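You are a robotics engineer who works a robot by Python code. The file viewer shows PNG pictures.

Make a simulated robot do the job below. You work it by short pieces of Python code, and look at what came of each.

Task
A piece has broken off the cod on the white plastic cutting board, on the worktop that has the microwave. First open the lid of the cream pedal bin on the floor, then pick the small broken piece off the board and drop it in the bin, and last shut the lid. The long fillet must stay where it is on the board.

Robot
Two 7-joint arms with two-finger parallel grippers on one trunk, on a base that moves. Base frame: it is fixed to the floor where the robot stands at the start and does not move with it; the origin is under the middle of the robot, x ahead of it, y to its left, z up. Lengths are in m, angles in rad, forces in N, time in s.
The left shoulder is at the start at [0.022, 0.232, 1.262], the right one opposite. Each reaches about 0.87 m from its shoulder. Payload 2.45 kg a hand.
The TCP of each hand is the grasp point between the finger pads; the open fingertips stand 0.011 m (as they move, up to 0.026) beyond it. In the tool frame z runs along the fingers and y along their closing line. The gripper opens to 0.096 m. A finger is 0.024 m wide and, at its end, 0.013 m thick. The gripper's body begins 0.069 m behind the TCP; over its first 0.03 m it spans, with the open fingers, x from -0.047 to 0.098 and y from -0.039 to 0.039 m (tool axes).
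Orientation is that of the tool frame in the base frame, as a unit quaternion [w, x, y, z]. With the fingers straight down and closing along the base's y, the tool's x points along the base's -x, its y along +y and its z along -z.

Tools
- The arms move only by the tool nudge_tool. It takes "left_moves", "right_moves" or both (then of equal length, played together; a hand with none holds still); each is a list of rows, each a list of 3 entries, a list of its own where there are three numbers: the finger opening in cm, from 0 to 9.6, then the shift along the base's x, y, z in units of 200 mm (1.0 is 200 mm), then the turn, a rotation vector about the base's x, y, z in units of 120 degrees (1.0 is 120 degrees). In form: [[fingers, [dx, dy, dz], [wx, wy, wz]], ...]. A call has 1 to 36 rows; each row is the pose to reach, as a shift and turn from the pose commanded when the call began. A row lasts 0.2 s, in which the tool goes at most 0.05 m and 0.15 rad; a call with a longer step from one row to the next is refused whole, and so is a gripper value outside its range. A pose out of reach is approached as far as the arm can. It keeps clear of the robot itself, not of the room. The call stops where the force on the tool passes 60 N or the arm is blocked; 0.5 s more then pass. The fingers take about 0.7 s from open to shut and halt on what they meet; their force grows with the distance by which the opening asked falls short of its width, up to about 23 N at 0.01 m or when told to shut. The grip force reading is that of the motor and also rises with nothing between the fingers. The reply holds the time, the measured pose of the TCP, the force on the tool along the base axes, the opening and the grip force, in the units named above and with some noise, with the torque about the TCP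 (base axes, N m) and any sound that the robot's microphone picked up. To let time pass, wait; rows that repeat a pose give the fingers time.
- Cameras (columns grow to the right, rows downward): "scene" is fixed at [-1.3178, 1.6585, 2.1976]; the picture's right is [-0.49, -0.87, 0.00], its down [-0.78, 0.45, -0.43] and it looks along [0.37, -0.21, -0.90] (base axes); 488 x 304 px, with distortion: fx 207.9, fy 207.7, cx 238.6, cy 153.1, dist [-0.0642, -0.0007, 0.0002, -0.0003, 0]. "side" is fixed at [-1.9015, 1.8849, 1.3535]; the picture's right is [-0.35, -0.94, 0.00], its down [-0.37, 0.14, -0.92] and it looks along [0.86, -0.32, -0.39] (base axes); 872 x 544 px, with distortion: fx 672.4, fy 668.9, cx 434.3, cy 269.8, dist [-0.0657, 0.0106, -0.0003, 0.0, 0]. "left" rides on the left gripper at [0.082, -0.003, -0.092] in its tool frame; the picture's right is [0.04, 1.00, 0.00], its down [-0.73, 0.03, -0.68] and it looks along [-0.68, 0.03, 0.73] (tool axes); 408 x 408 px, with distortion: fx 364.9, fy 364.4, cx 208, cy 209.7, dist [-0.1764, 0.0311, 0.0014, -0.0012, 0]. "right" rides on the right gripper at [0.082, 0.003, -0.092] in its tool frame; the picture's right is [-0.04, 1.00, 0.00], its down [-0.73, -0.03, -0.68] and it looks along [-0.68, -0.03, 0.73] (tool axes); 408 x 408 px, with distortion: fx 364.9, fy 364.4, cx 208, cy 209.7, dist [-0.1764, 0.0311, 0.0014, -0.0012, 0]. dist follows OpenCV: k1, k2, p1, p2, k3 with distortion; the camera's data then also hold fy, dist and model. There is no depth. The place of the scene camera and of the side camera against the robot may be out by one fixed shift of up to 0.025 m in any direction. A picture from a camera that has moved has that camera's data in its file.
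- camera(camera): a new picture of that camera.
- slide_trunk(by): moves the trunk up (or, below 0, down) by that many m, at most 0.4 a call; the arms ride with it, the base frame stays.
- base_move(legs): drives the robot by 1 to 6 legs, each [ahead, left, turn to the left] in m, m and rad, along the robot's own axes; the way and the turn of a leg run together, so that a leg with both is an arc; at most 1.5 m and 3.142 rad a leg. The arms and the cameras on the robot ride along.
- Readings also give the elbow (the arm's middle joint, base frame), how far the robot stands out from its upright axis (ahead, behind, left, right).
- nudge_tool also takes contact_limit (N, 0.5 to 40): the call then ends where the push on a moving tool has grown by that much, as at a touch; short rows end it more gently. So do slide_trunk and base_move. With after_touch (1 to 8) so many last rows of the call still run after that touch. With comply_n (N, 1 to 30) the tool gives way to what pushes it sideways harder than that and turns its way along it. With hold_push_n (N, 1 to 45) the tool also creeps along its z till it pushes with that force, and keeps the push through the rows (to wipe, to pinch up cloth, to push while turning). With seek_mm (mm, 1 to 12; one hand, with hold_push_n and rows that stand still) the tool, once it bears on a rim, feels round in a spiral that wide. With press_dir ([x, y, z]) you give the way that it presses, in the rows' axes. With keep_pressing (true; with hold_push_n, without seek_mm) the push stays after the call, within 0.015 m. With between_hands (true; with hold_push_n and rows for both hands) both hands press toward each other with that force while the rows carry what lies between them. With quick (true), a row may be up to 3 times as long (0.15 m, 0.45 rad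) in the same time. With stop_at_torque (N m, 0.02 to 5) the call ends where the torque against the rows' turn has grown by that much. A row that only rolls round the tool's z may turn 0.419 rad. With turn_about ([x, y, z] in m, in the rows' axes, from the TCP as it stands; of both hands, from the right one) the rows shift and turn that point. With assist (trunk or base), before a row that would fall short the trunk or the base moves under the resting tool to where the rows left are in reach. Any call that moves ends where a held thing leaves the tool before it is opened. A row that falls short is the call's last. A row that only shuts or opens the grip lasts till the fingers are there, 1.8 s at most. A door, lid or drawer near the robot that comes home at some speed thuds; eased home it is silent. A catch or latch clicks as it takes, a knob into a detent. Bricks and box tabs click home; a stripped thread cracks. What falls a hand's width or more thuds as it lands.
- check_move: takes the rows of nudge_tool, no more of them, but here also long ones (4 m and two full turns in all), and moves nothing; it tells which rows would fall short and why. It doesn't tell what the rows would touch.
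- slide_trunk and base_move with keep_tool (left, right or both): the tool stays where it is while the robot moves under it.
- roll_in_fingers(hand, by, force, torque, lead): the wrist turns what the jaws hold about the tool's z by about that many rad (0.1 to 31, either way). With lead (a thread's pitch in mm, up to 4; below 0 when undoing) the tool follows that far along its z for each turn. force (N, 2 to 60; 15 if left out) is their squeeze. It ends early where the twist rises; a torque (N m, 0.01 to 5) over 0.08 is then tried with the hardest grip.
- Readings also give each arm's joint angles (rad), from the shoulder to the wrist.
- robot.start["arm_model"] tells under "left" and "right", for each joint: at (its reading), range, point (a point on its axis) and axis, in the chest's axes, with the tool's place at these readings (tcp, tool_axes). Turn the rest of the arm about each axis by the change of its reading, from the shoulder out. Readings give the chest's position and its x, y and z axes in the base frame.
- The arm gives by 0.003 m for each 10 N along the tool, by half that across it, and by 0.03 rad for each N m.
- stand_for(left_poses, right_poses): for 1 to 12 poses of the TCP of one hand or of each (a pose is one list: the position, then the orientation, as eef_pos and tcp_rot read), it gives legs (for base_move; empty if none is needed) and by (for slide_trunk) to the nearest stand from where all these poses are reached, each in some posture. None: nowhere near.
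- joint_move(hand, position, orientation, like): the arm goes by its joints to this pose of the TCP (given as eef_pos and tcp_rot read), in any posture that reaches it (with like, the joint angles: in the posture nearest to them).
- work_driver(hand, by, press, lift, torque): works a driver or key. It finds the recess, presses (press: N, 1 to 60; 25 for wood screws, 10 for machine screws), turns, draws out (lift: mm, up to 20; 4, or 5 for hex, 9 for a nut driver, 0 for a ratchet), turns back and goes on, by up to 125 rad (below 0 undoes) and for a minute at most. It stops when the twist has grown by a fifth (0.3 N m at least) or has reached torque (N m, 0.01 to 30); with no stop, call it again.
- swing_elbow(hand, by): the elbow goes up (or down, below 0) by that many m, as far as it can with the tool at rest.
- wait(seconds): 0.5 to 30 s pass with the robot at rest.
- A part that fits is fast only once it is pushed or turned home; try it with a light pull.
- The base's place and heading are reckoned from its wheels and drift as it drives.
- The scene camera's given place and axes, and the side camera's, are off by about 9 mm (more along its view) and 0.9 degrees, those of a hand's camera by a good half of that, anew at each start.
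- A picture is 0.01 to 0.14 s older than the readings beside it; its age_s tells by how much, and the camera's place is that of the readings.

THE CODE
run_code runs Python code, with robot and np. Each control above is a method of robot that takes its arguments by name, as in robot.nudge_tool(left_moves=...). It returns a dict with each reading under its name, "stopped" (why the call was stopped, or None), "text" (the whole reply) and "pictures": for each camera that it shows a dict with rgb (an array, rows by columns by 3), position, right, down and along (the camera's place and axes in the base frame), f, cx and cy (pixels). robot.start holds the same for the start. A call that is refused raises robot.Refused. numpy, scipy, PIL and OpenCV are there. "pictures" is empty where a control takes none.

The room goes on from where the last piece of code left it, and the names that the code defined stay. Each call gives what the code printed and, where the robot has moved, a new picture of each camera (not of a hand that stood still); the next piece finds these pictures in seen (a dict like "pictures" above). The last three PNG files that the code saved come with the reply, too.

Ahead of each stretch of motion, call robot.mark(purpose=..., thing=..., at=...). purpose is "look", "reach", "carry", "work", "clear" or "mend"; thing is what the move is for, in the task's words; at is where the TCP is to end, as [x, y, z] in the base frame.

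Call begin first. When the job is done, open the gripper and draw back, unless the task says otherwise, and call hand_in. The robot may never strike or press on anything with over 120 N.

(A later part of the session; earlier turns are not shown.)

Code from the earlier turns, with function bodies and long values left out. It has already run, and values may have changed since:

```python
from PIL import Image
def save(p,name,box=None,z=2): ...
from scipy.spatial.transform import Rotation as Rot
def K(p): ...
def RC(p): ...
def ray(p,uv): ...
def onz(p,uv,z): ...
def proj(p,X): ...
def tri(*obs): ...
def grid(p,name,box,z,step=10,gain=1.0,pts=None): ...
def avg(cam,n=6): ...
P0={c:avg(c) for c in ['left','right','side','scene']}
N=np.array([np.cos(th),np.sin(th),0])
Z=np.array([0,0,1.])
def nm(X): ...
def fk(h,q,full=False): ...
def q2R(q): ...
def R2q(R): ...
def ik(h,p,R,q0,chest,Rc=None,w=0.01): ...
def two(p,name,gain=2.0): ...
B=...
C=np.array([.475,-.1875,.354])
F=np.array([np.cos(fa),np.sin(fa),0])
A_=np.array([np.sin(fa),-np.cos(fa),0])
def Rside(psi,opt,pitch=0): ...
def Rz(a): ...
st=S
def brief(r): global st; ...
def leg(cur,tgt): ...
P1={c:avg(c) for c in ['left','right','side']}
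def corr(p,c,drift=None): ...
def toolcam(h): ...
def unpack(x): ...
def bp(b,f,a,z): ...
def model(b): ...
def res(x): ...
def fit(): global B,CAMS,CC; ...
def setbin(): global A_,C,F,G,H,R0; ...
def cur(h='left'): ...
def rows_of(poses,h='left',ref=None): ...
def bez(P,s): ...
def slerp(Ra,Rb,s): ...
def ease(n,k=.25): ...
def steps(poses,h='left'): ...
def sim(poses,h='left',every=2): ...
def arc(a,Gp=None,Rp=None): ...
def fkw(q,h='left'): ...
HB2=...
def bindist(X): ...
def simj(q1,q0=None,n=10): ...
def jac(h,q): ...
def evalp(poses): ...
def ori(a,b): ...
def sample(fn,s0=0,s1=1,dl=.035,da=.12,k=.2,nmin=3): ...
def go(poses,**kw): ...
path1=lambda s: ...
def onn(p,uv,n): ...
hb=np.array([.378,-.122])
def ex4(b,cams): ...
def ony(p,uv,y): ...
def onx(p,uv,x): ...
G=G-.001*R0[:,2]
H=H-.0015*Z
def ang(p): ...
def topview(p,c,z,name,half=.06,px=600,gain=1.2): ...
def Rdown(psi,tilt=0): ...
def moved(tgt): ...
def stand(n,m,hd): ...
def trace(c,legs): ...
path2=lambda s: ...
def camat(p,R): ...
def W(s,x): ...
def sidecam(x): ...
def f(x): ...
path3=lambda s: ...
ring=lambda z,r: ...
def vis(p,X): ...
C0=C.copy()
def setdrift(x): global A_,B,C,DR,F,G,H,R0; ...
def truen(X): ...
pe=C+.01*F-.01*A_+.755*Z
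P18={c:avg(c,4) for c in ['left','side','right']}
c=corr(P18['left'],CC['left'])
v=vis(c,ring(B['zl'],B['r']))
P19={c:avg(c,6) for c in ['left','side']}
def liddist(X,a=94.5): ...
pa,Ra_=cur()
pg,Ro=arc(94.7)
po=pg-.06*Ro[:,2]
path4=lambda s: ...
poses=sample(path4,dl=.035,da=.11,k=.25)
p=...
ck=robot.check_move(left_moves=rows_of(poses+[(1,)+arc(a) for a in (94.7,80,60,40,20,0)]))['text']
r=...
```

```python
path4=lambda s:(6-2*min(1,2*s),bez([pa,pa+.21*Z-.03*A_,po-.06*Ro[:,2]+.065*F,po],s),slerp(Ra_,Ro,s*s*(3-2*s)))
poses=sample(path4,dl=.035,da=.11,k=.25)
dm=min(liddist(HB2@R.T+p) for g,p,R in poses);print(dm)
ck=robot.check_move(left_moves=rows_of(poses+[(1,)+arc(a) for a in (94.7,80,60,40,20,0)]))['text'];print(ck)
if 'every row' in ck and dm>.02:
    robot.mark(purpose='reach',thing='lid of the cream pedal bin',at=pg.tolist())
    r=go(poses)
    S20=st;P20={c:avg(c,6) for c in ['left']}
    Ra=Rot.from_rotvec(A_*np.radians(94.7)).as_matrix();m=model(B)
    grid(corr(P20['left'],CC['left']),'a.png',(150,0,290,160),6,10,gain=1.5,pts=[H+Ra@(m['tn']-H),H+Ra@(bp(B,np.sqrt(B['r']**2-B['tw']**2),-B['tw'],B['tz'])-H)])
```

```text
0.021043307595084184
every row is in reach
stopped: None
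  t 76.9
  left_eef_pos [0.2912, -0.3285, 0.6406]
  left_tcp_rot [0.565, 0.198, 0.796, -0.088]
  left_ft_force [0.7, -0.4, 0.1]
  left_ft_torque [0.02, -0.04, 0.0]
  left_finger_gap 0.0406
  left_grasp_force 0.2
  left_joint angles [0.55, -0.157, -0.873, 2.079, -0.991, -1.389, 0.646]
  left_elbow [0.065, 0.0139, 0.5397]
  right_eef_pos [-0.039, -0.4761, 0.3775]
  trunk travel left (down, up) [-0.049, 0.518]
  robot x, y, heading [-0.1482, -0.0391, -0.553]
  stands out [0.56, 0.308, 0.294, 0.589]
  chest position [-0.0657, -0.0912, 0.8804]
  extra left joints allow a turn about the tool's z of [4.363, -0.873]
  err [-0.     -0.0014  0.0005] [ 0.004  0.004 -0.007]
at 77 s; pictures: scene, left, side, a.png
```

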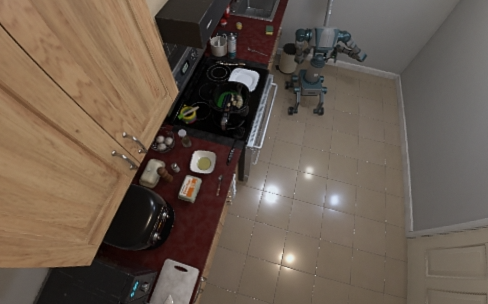

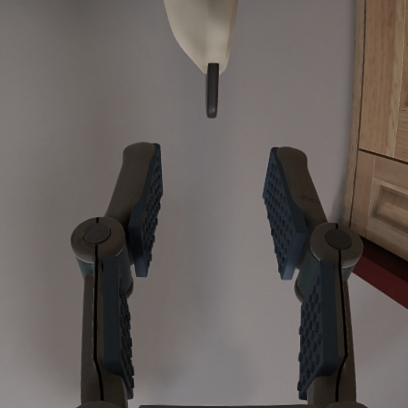

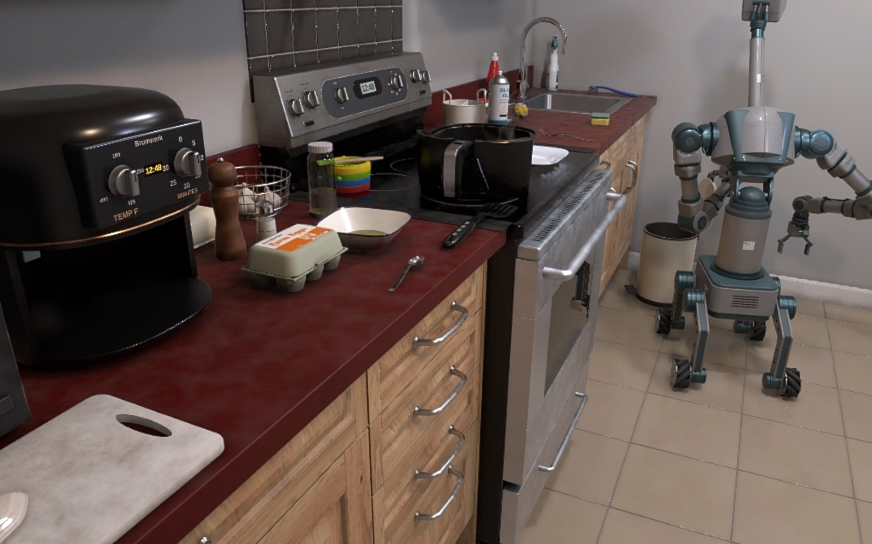

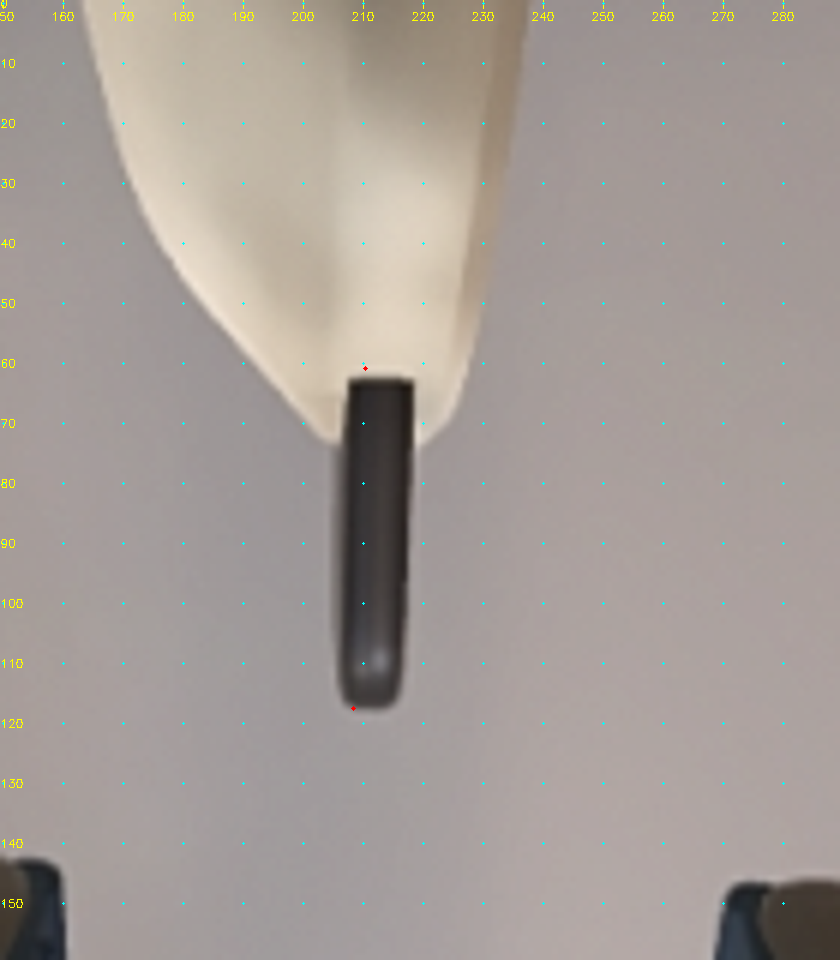

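```python
pa,Ra_=cur();pg,Ro=arc(95.1)
robot.mark(purpose='reach',thing='lid of the cream pedal bin',at=pg.tolist())
r=go([(4-2*s,pa+(pg-pa)*s,slerp(Ra_,Ro,s)) for s in ease(6,.4)]+[(0.9,pg,Ro)])
P21={c:avg(c,3) for c in ['left']};grid(P21['left'],'a.png',(110,50,310,300),3,10,gain=1.5)
q=np.array(st['left_joint angles']);ch=np.array(st['chest position']);Rc=np.array(st['chest axes']).T
for a in range(90,-1,-10):
    q,e,J=ik('left',*arc(a),q,ch,Rc);E=nm(Rz(-DR[2])@(J[3]-C)+C0);print(a,q.round(2),round(e,3),E.round(3),np.linalg.norm(E[:2]-hb).round(3))
```

```text
stopped: None
  t 78.8
  left_eef_pos [0.343, -0.3502, 0.6185]
  left_tcp_rot [0.571, 0.195, 0.793, -0.084]
  left_ft_force [0.7, 0.6, -0.3]
  left_ft_torque [-0.01, -0.01, 0.0]
  left_finger_gap 0.0099
  left_grasp_force 0.1
  left_joint angles [0.637, -0.143, -0.777, 1.934, -0.915, -1.292, 0.702]
  left_elbow [0.0973, 0.002, 0.545]
  right_eef_pos [-0.0389, -0.4761, 0.3775]
  trunk travel left (down, up) [-0.049, 0.518]
  robot x, y, heading [-0.1481, -0.0392, -0.553]
  stands out [0.613, 0.308, 0.293, 0.589]
  chest position [-0.0653, -0.0914, 0.88]
  extra left joints allow a turn about the tool's z of [5.585, -0.873]
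  err [ 0.0004  0.0001 -0.0009] [-0.002 -0.007  0.002]
90 [ 0.61 -0.1  -0.73  2.   -0.85 -1.26  0.73] 0.0 [0.126 0.054 0.54 ] 0.307
80 [ 0.53 -0.   -0.63  2.13 -0.7  -1.16  0.81] 0.0 [0.154 0.021 0.532] 0.265
70 [ 0.44  0.1  -0.51  2.21 -0.54 -1.03  0.92] 0.0 [ 0.183 -0.017  0.53 ] 0.221
60 [ 0.34  0.19 -0.38  2.23 -0.39 -0.86  1.05] 0.0 [ 0.209 -0.057  0.534] 0.181
50 [ 0.25  0.27 -0.26  2.19 -0.25 -0.64  1.18] 0.0 [ 0.227 -0.092  0.542] 0.154
40 [ 0.18  0.31 -0.16  2.09 -0.13 -0.41  1.29] 0.0 [ 0.239 -0.117  0.551] 0.139
30 [ 0.15  0.34 -0.12  1.94 -0.03 -0.16  1.39] 0.0 [ 0.248 -0.129  0.557] 0.13
20 [ 0.16  0.37 -0.12  1.74  0.07  0.08  1.49] 0.0 [ 0.257 -0.126  0.559] 0.121
10 [ 0.22  0.38 -0.17  1.51  0.13  0.33  1.6 ] 0.0 [ 0.264 -0.109  0.556] 0.115
0 [ 0.32  0.36 -0.25  1.22  0.16  0.58  1.74] 0.0 [ 0.263 -0.077  0.549] 0.124
at 79 s; pictures: scene, left, side, a.png
```

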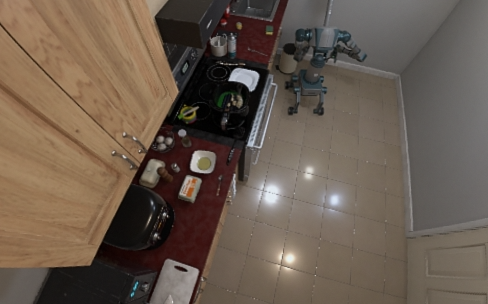

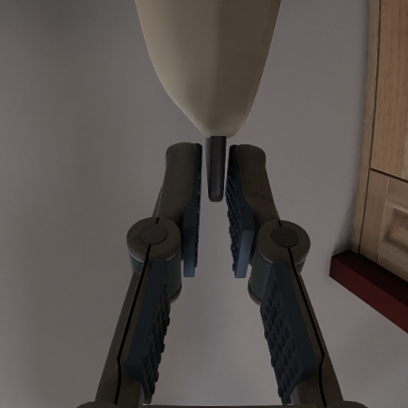

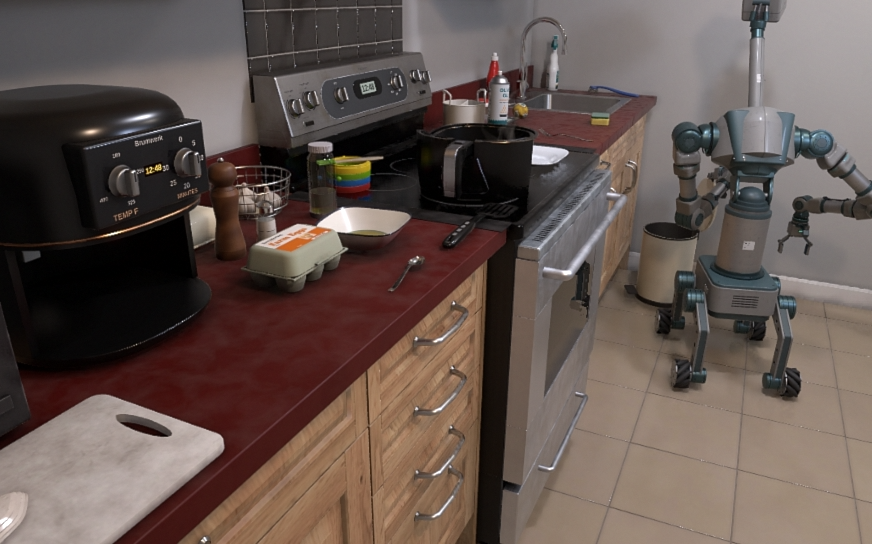

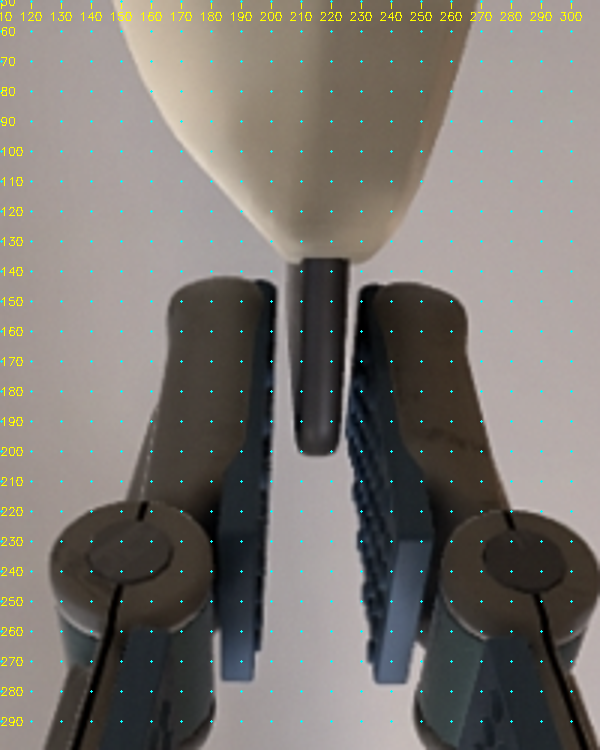

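```python
robot.mark(purpose='work',thing='lid of the cream pedal bin',at=G.tolist())
def arc2(a): p,R=arc(a);return p+.001*F*(1-a/95),R
poses=[(0.9,)+arc2(95.1-90.1*s) for s in ease(20,.3)];print(steps(poses))
r=go(poses)
P22={c:avg(c,3) for c in ['left']};grid(P22['left'],'b.png',(110,50,310,300),3,10,gain=2.2)
if r['stopped'] is None and np.linalg.norm(r['left_ft_force'])<5:
    r=go([(0.9,)+arc2(a) for a in (4,3,2,1.3,.6,0,-.5,-1)],contact_limit=3)
S23=st;P23={c:avg(c,4) for c in ['left']};grid(P23['left'],'a.png',(110,50,310,300),4,10,gain=2.2)
```

```text
(np.float64(0.028), 0.104)
stopped: None
  t 83.3
  left_eef_pos [0.4643, -0.0788, 0.376]
  left_tcp_rot [0.296, -0.252, 0.672, -0.631]
  left_ft_force [0.4, 0.0, -0.9]
  left_ft_torque [0.01, 0.03, 0.01]
  left_finger_gap 0.0099
  left_grasp_force 0.8
  left_joint angles [0.26, 0.401, -0.23, 1.381, 0.209, 0.457, 1.635]
  left_elbow [0.1027, 0.2296, 0.5549]
  right_eef_pos [-0.0388, -0.4759, 0.3777]
  trunk travel left (down, up) [-0.049, 0.518]
  robot x, y, heading [-0.1481, -0.0391, -0.553]
  stands out [0.573, 0.308, 0.429, 0.587]
  chest position [-0.0656, -0.0901, 0.8802]
  extra left joints allow a turn about the tool's z of [5.585, -1.92]
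  err [ 0.0006  0.0015 -0.    ] [-0.002  0.001 -0.004]
stopped: stopped in row 8 (left hand): the force on the tool changed by as much as was asked; the commanded pose now lies on the row's line, as far along as the tool got
  t 85.6
  left_eef_pos [0.4633, -0.0794, 0.3506]
  left_tcp_rot [-0.274, 0.28, -0.647, 0.654]
  left_ft_force [1.1, -0.8, 1.8]
  left_ft_torque [0.0, -0.04, 0.01]
  left_finger_gap 0.0099
  left_grasp_force 1.3
  left_joint angles [0.321, 0.375, -0.276, 1.215, 0.232, 0.599, 1.703]
  left_elbow [0.113, 0.2143, 0.5516]
  right_eef_pos [-0.0389, -0.4759, 0.3775]
  trunk travel left (down, up) [-0.049, 0.518]
  robot x, y, heading [-0.1481, -0.0391, -0.553]
  stands out [0.573, 0.308, 0.42, 0.588]
  chest position [-0.0659, -0.0902, 0.8802]
  extra left joints allow a turn about the tool's z of [5.411, -1.745]
  extra heard thud
  extra stopped in row 8 (left hand) the force on the tool changed by as much as was asked; the commanded pose now lies on the row's line, as far along as the tool got
  err [-0.0009 -0.0003  0.0028] [ 0.004 -0.003  0.005]
at 86 s; pictures: scene, left, side, b.png, a.png
```

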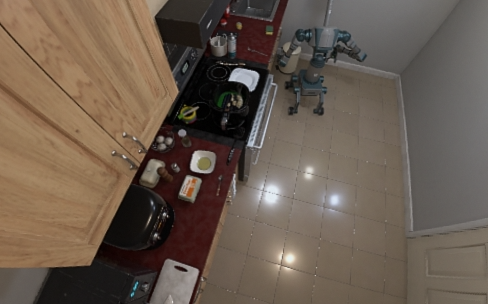

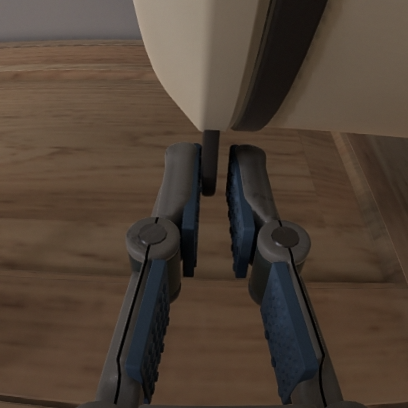

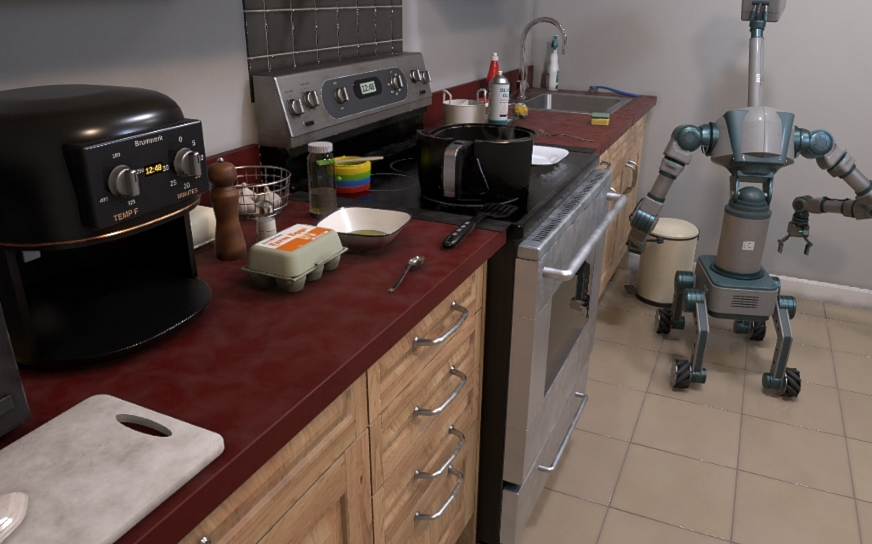

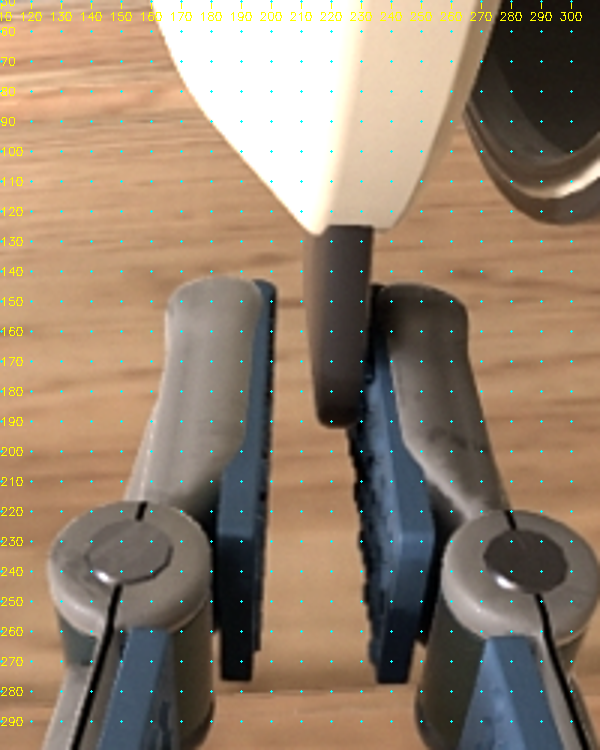

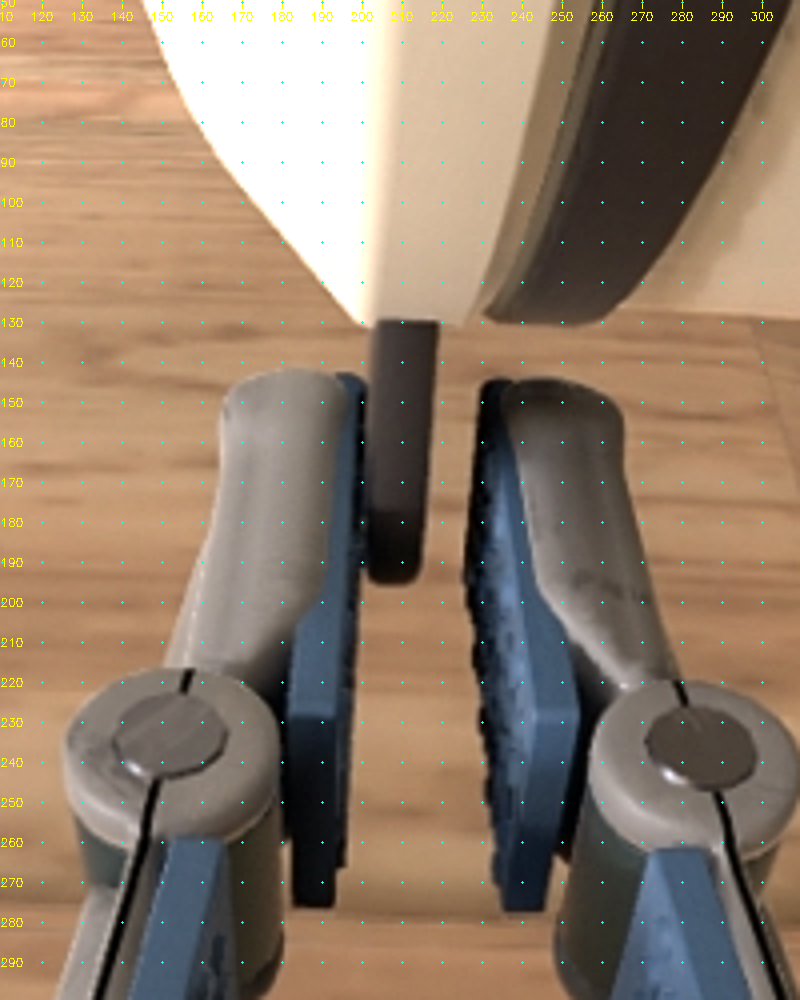

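```python
pa,Ra_=cur();Nn=Rz(DR[2])@N;pe=pa-.14*Ra_[:,2]-.04*Nn+.05*Z
path5=lambda s:(3.5+6.1*s,bez([pa,pa-.09*Ra_[:,2],pe],s),Ra_)
poses=[(3.5,pa,Ra_)]+[path5(s) for s in ease(8,.4)]
q=np.array(st['left_joint angles']);ch=np.array(st['chest position']);Rc=np.array(st['chest axes']).T;dd=[]
for g,p,R in poses:
    q,e,J=ik('left',p,R,q,ch,Rc);E=nm(Rz(-DR[2])@(J[3]-C)+C0);dd.append(np.linalg.norm(E[:2]-hb));print(E.round(3),dd[-1].round(3),bindist(HB2@R.T+p).round(3),truen(J[5]).round(3))
ck=robot.check_move(left_moves=rows_of(poses))['text'];print(ck)
if 'every row' in ck and min(dd)>.09:
    robot.mark(purpose='clear',thing='lid of the cream pedal bin',at=pe.tolist())
    r=go(poses)
    P24={c:avg(c,6) for c in ['left','side','scene']}
    a=np.hstack([P1['side']['rgb'][205:340,610:715],P24['side']['rgb'][205:340,610:715]]);Image.fromarray(a).resize((210*6,135*6),Image.BICUBIC).save('a.png')
    A1=P0['side']['rgb'].astype(float);A2=P24['side']['rgb'].astype(float);A2*=A1[:,:550].mean()/A2[:,:550].mean()
    Image.fromarray(np.clip(np.abs(A1-A2)*4,0,255).astype(np.uint8)).save('b.png')
```

```text
[ 0.268 -0.075  0.55 ] 0.12 0.007 0.314
[ 0.268 -0.083  0.551] 0.117 0.011 0.314
[ 0.267 -0.099  0.554] 0.113 0.021 0.312
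[ 0.264 -0.124  0.56 ] 0.114 0.037 0.307
[ 0.26  -0.151  0.568] 0.121 0.054 0.3
[ 0.254 -0.177  0.578] 0.135 0.07 0.289
[ 0.248 -0.199  0.588] 0.151 0.083 0.278
[ 0.243 -0.212  0.595] 0.163 0.091 0.27
[ 0.24  -0.218  0.599] 0.168 0.094 0.266
every row is in reach
stopped: None
  t 88.0
  left_eef_pos [0.3335, -0.0095, 0.4005]
  left_tcp_rot [-0.275, 0.278, -0.65, 0.652]
  left_ft_force [-0.6, -0.1, 0.6]
  left_ft_torque [0.01, 0.0, -0.04]
  left_finger_gap 0.0956
  left_grasp_force 0.0
  left_joint angles [-0.166, 0.412, -0.147, 1.681, 0.276, 0.588, 1.578]
  left_elbow [-0.0024, 0.3025, 0.5997]
  right_eef_pos [-0.0389, -0.476, 0.3776]
  trunk travel left (down, up) [-0.049, 0.518]
  robot x, y, heading [-0.1482, -0.0392, -0.553]
  stands out [0.447, 0.308, 0.434, 0.587]
  chest position [-0.066, -0.0895, 0.8807]
  extra left joints allow a turn about the tool's z of [4.712, -1.92]
  err [ 0.0006 -0.      0.0007] [ 0.008 -0.001 -0.002]
at 88 s; pictures: scene, left, side, a.png, b.png
```

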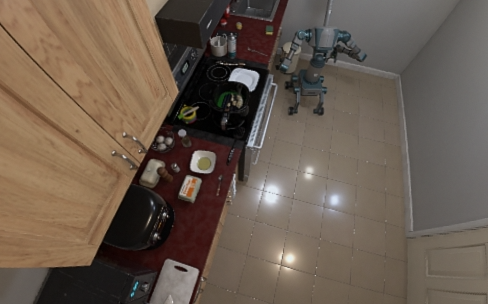

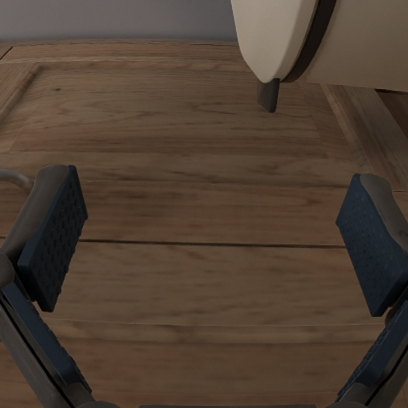

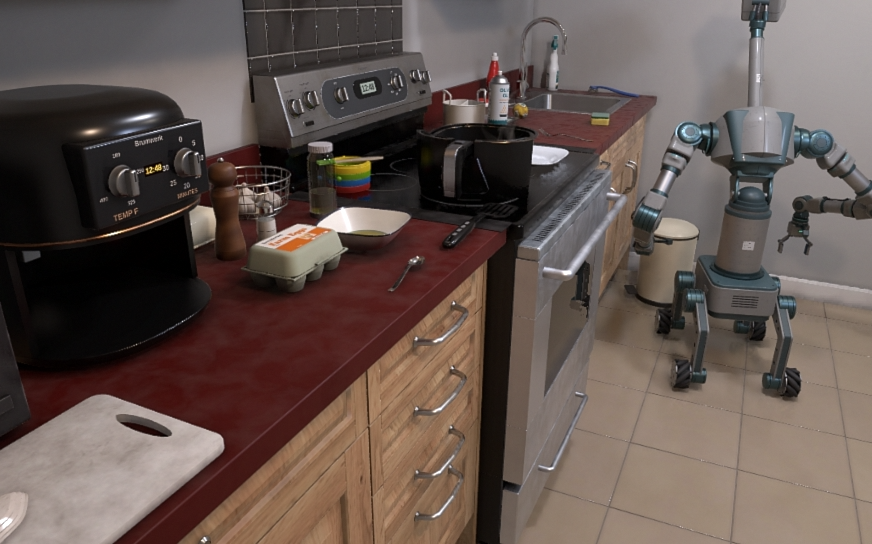

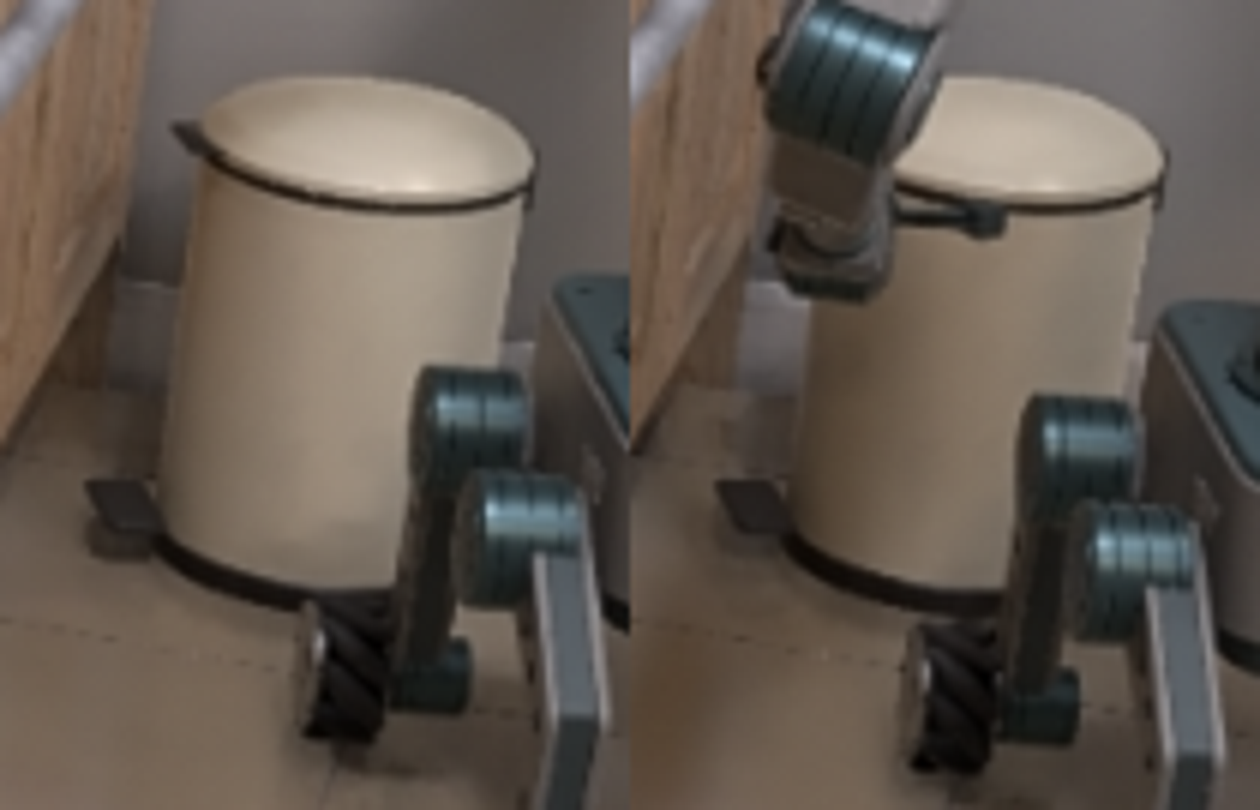

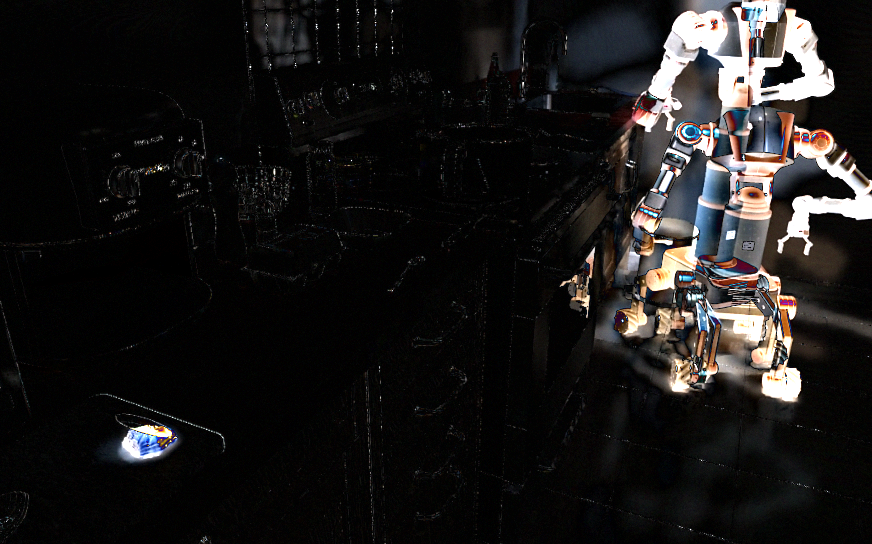

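Request:
hand_in()

```text
Handed in.
```

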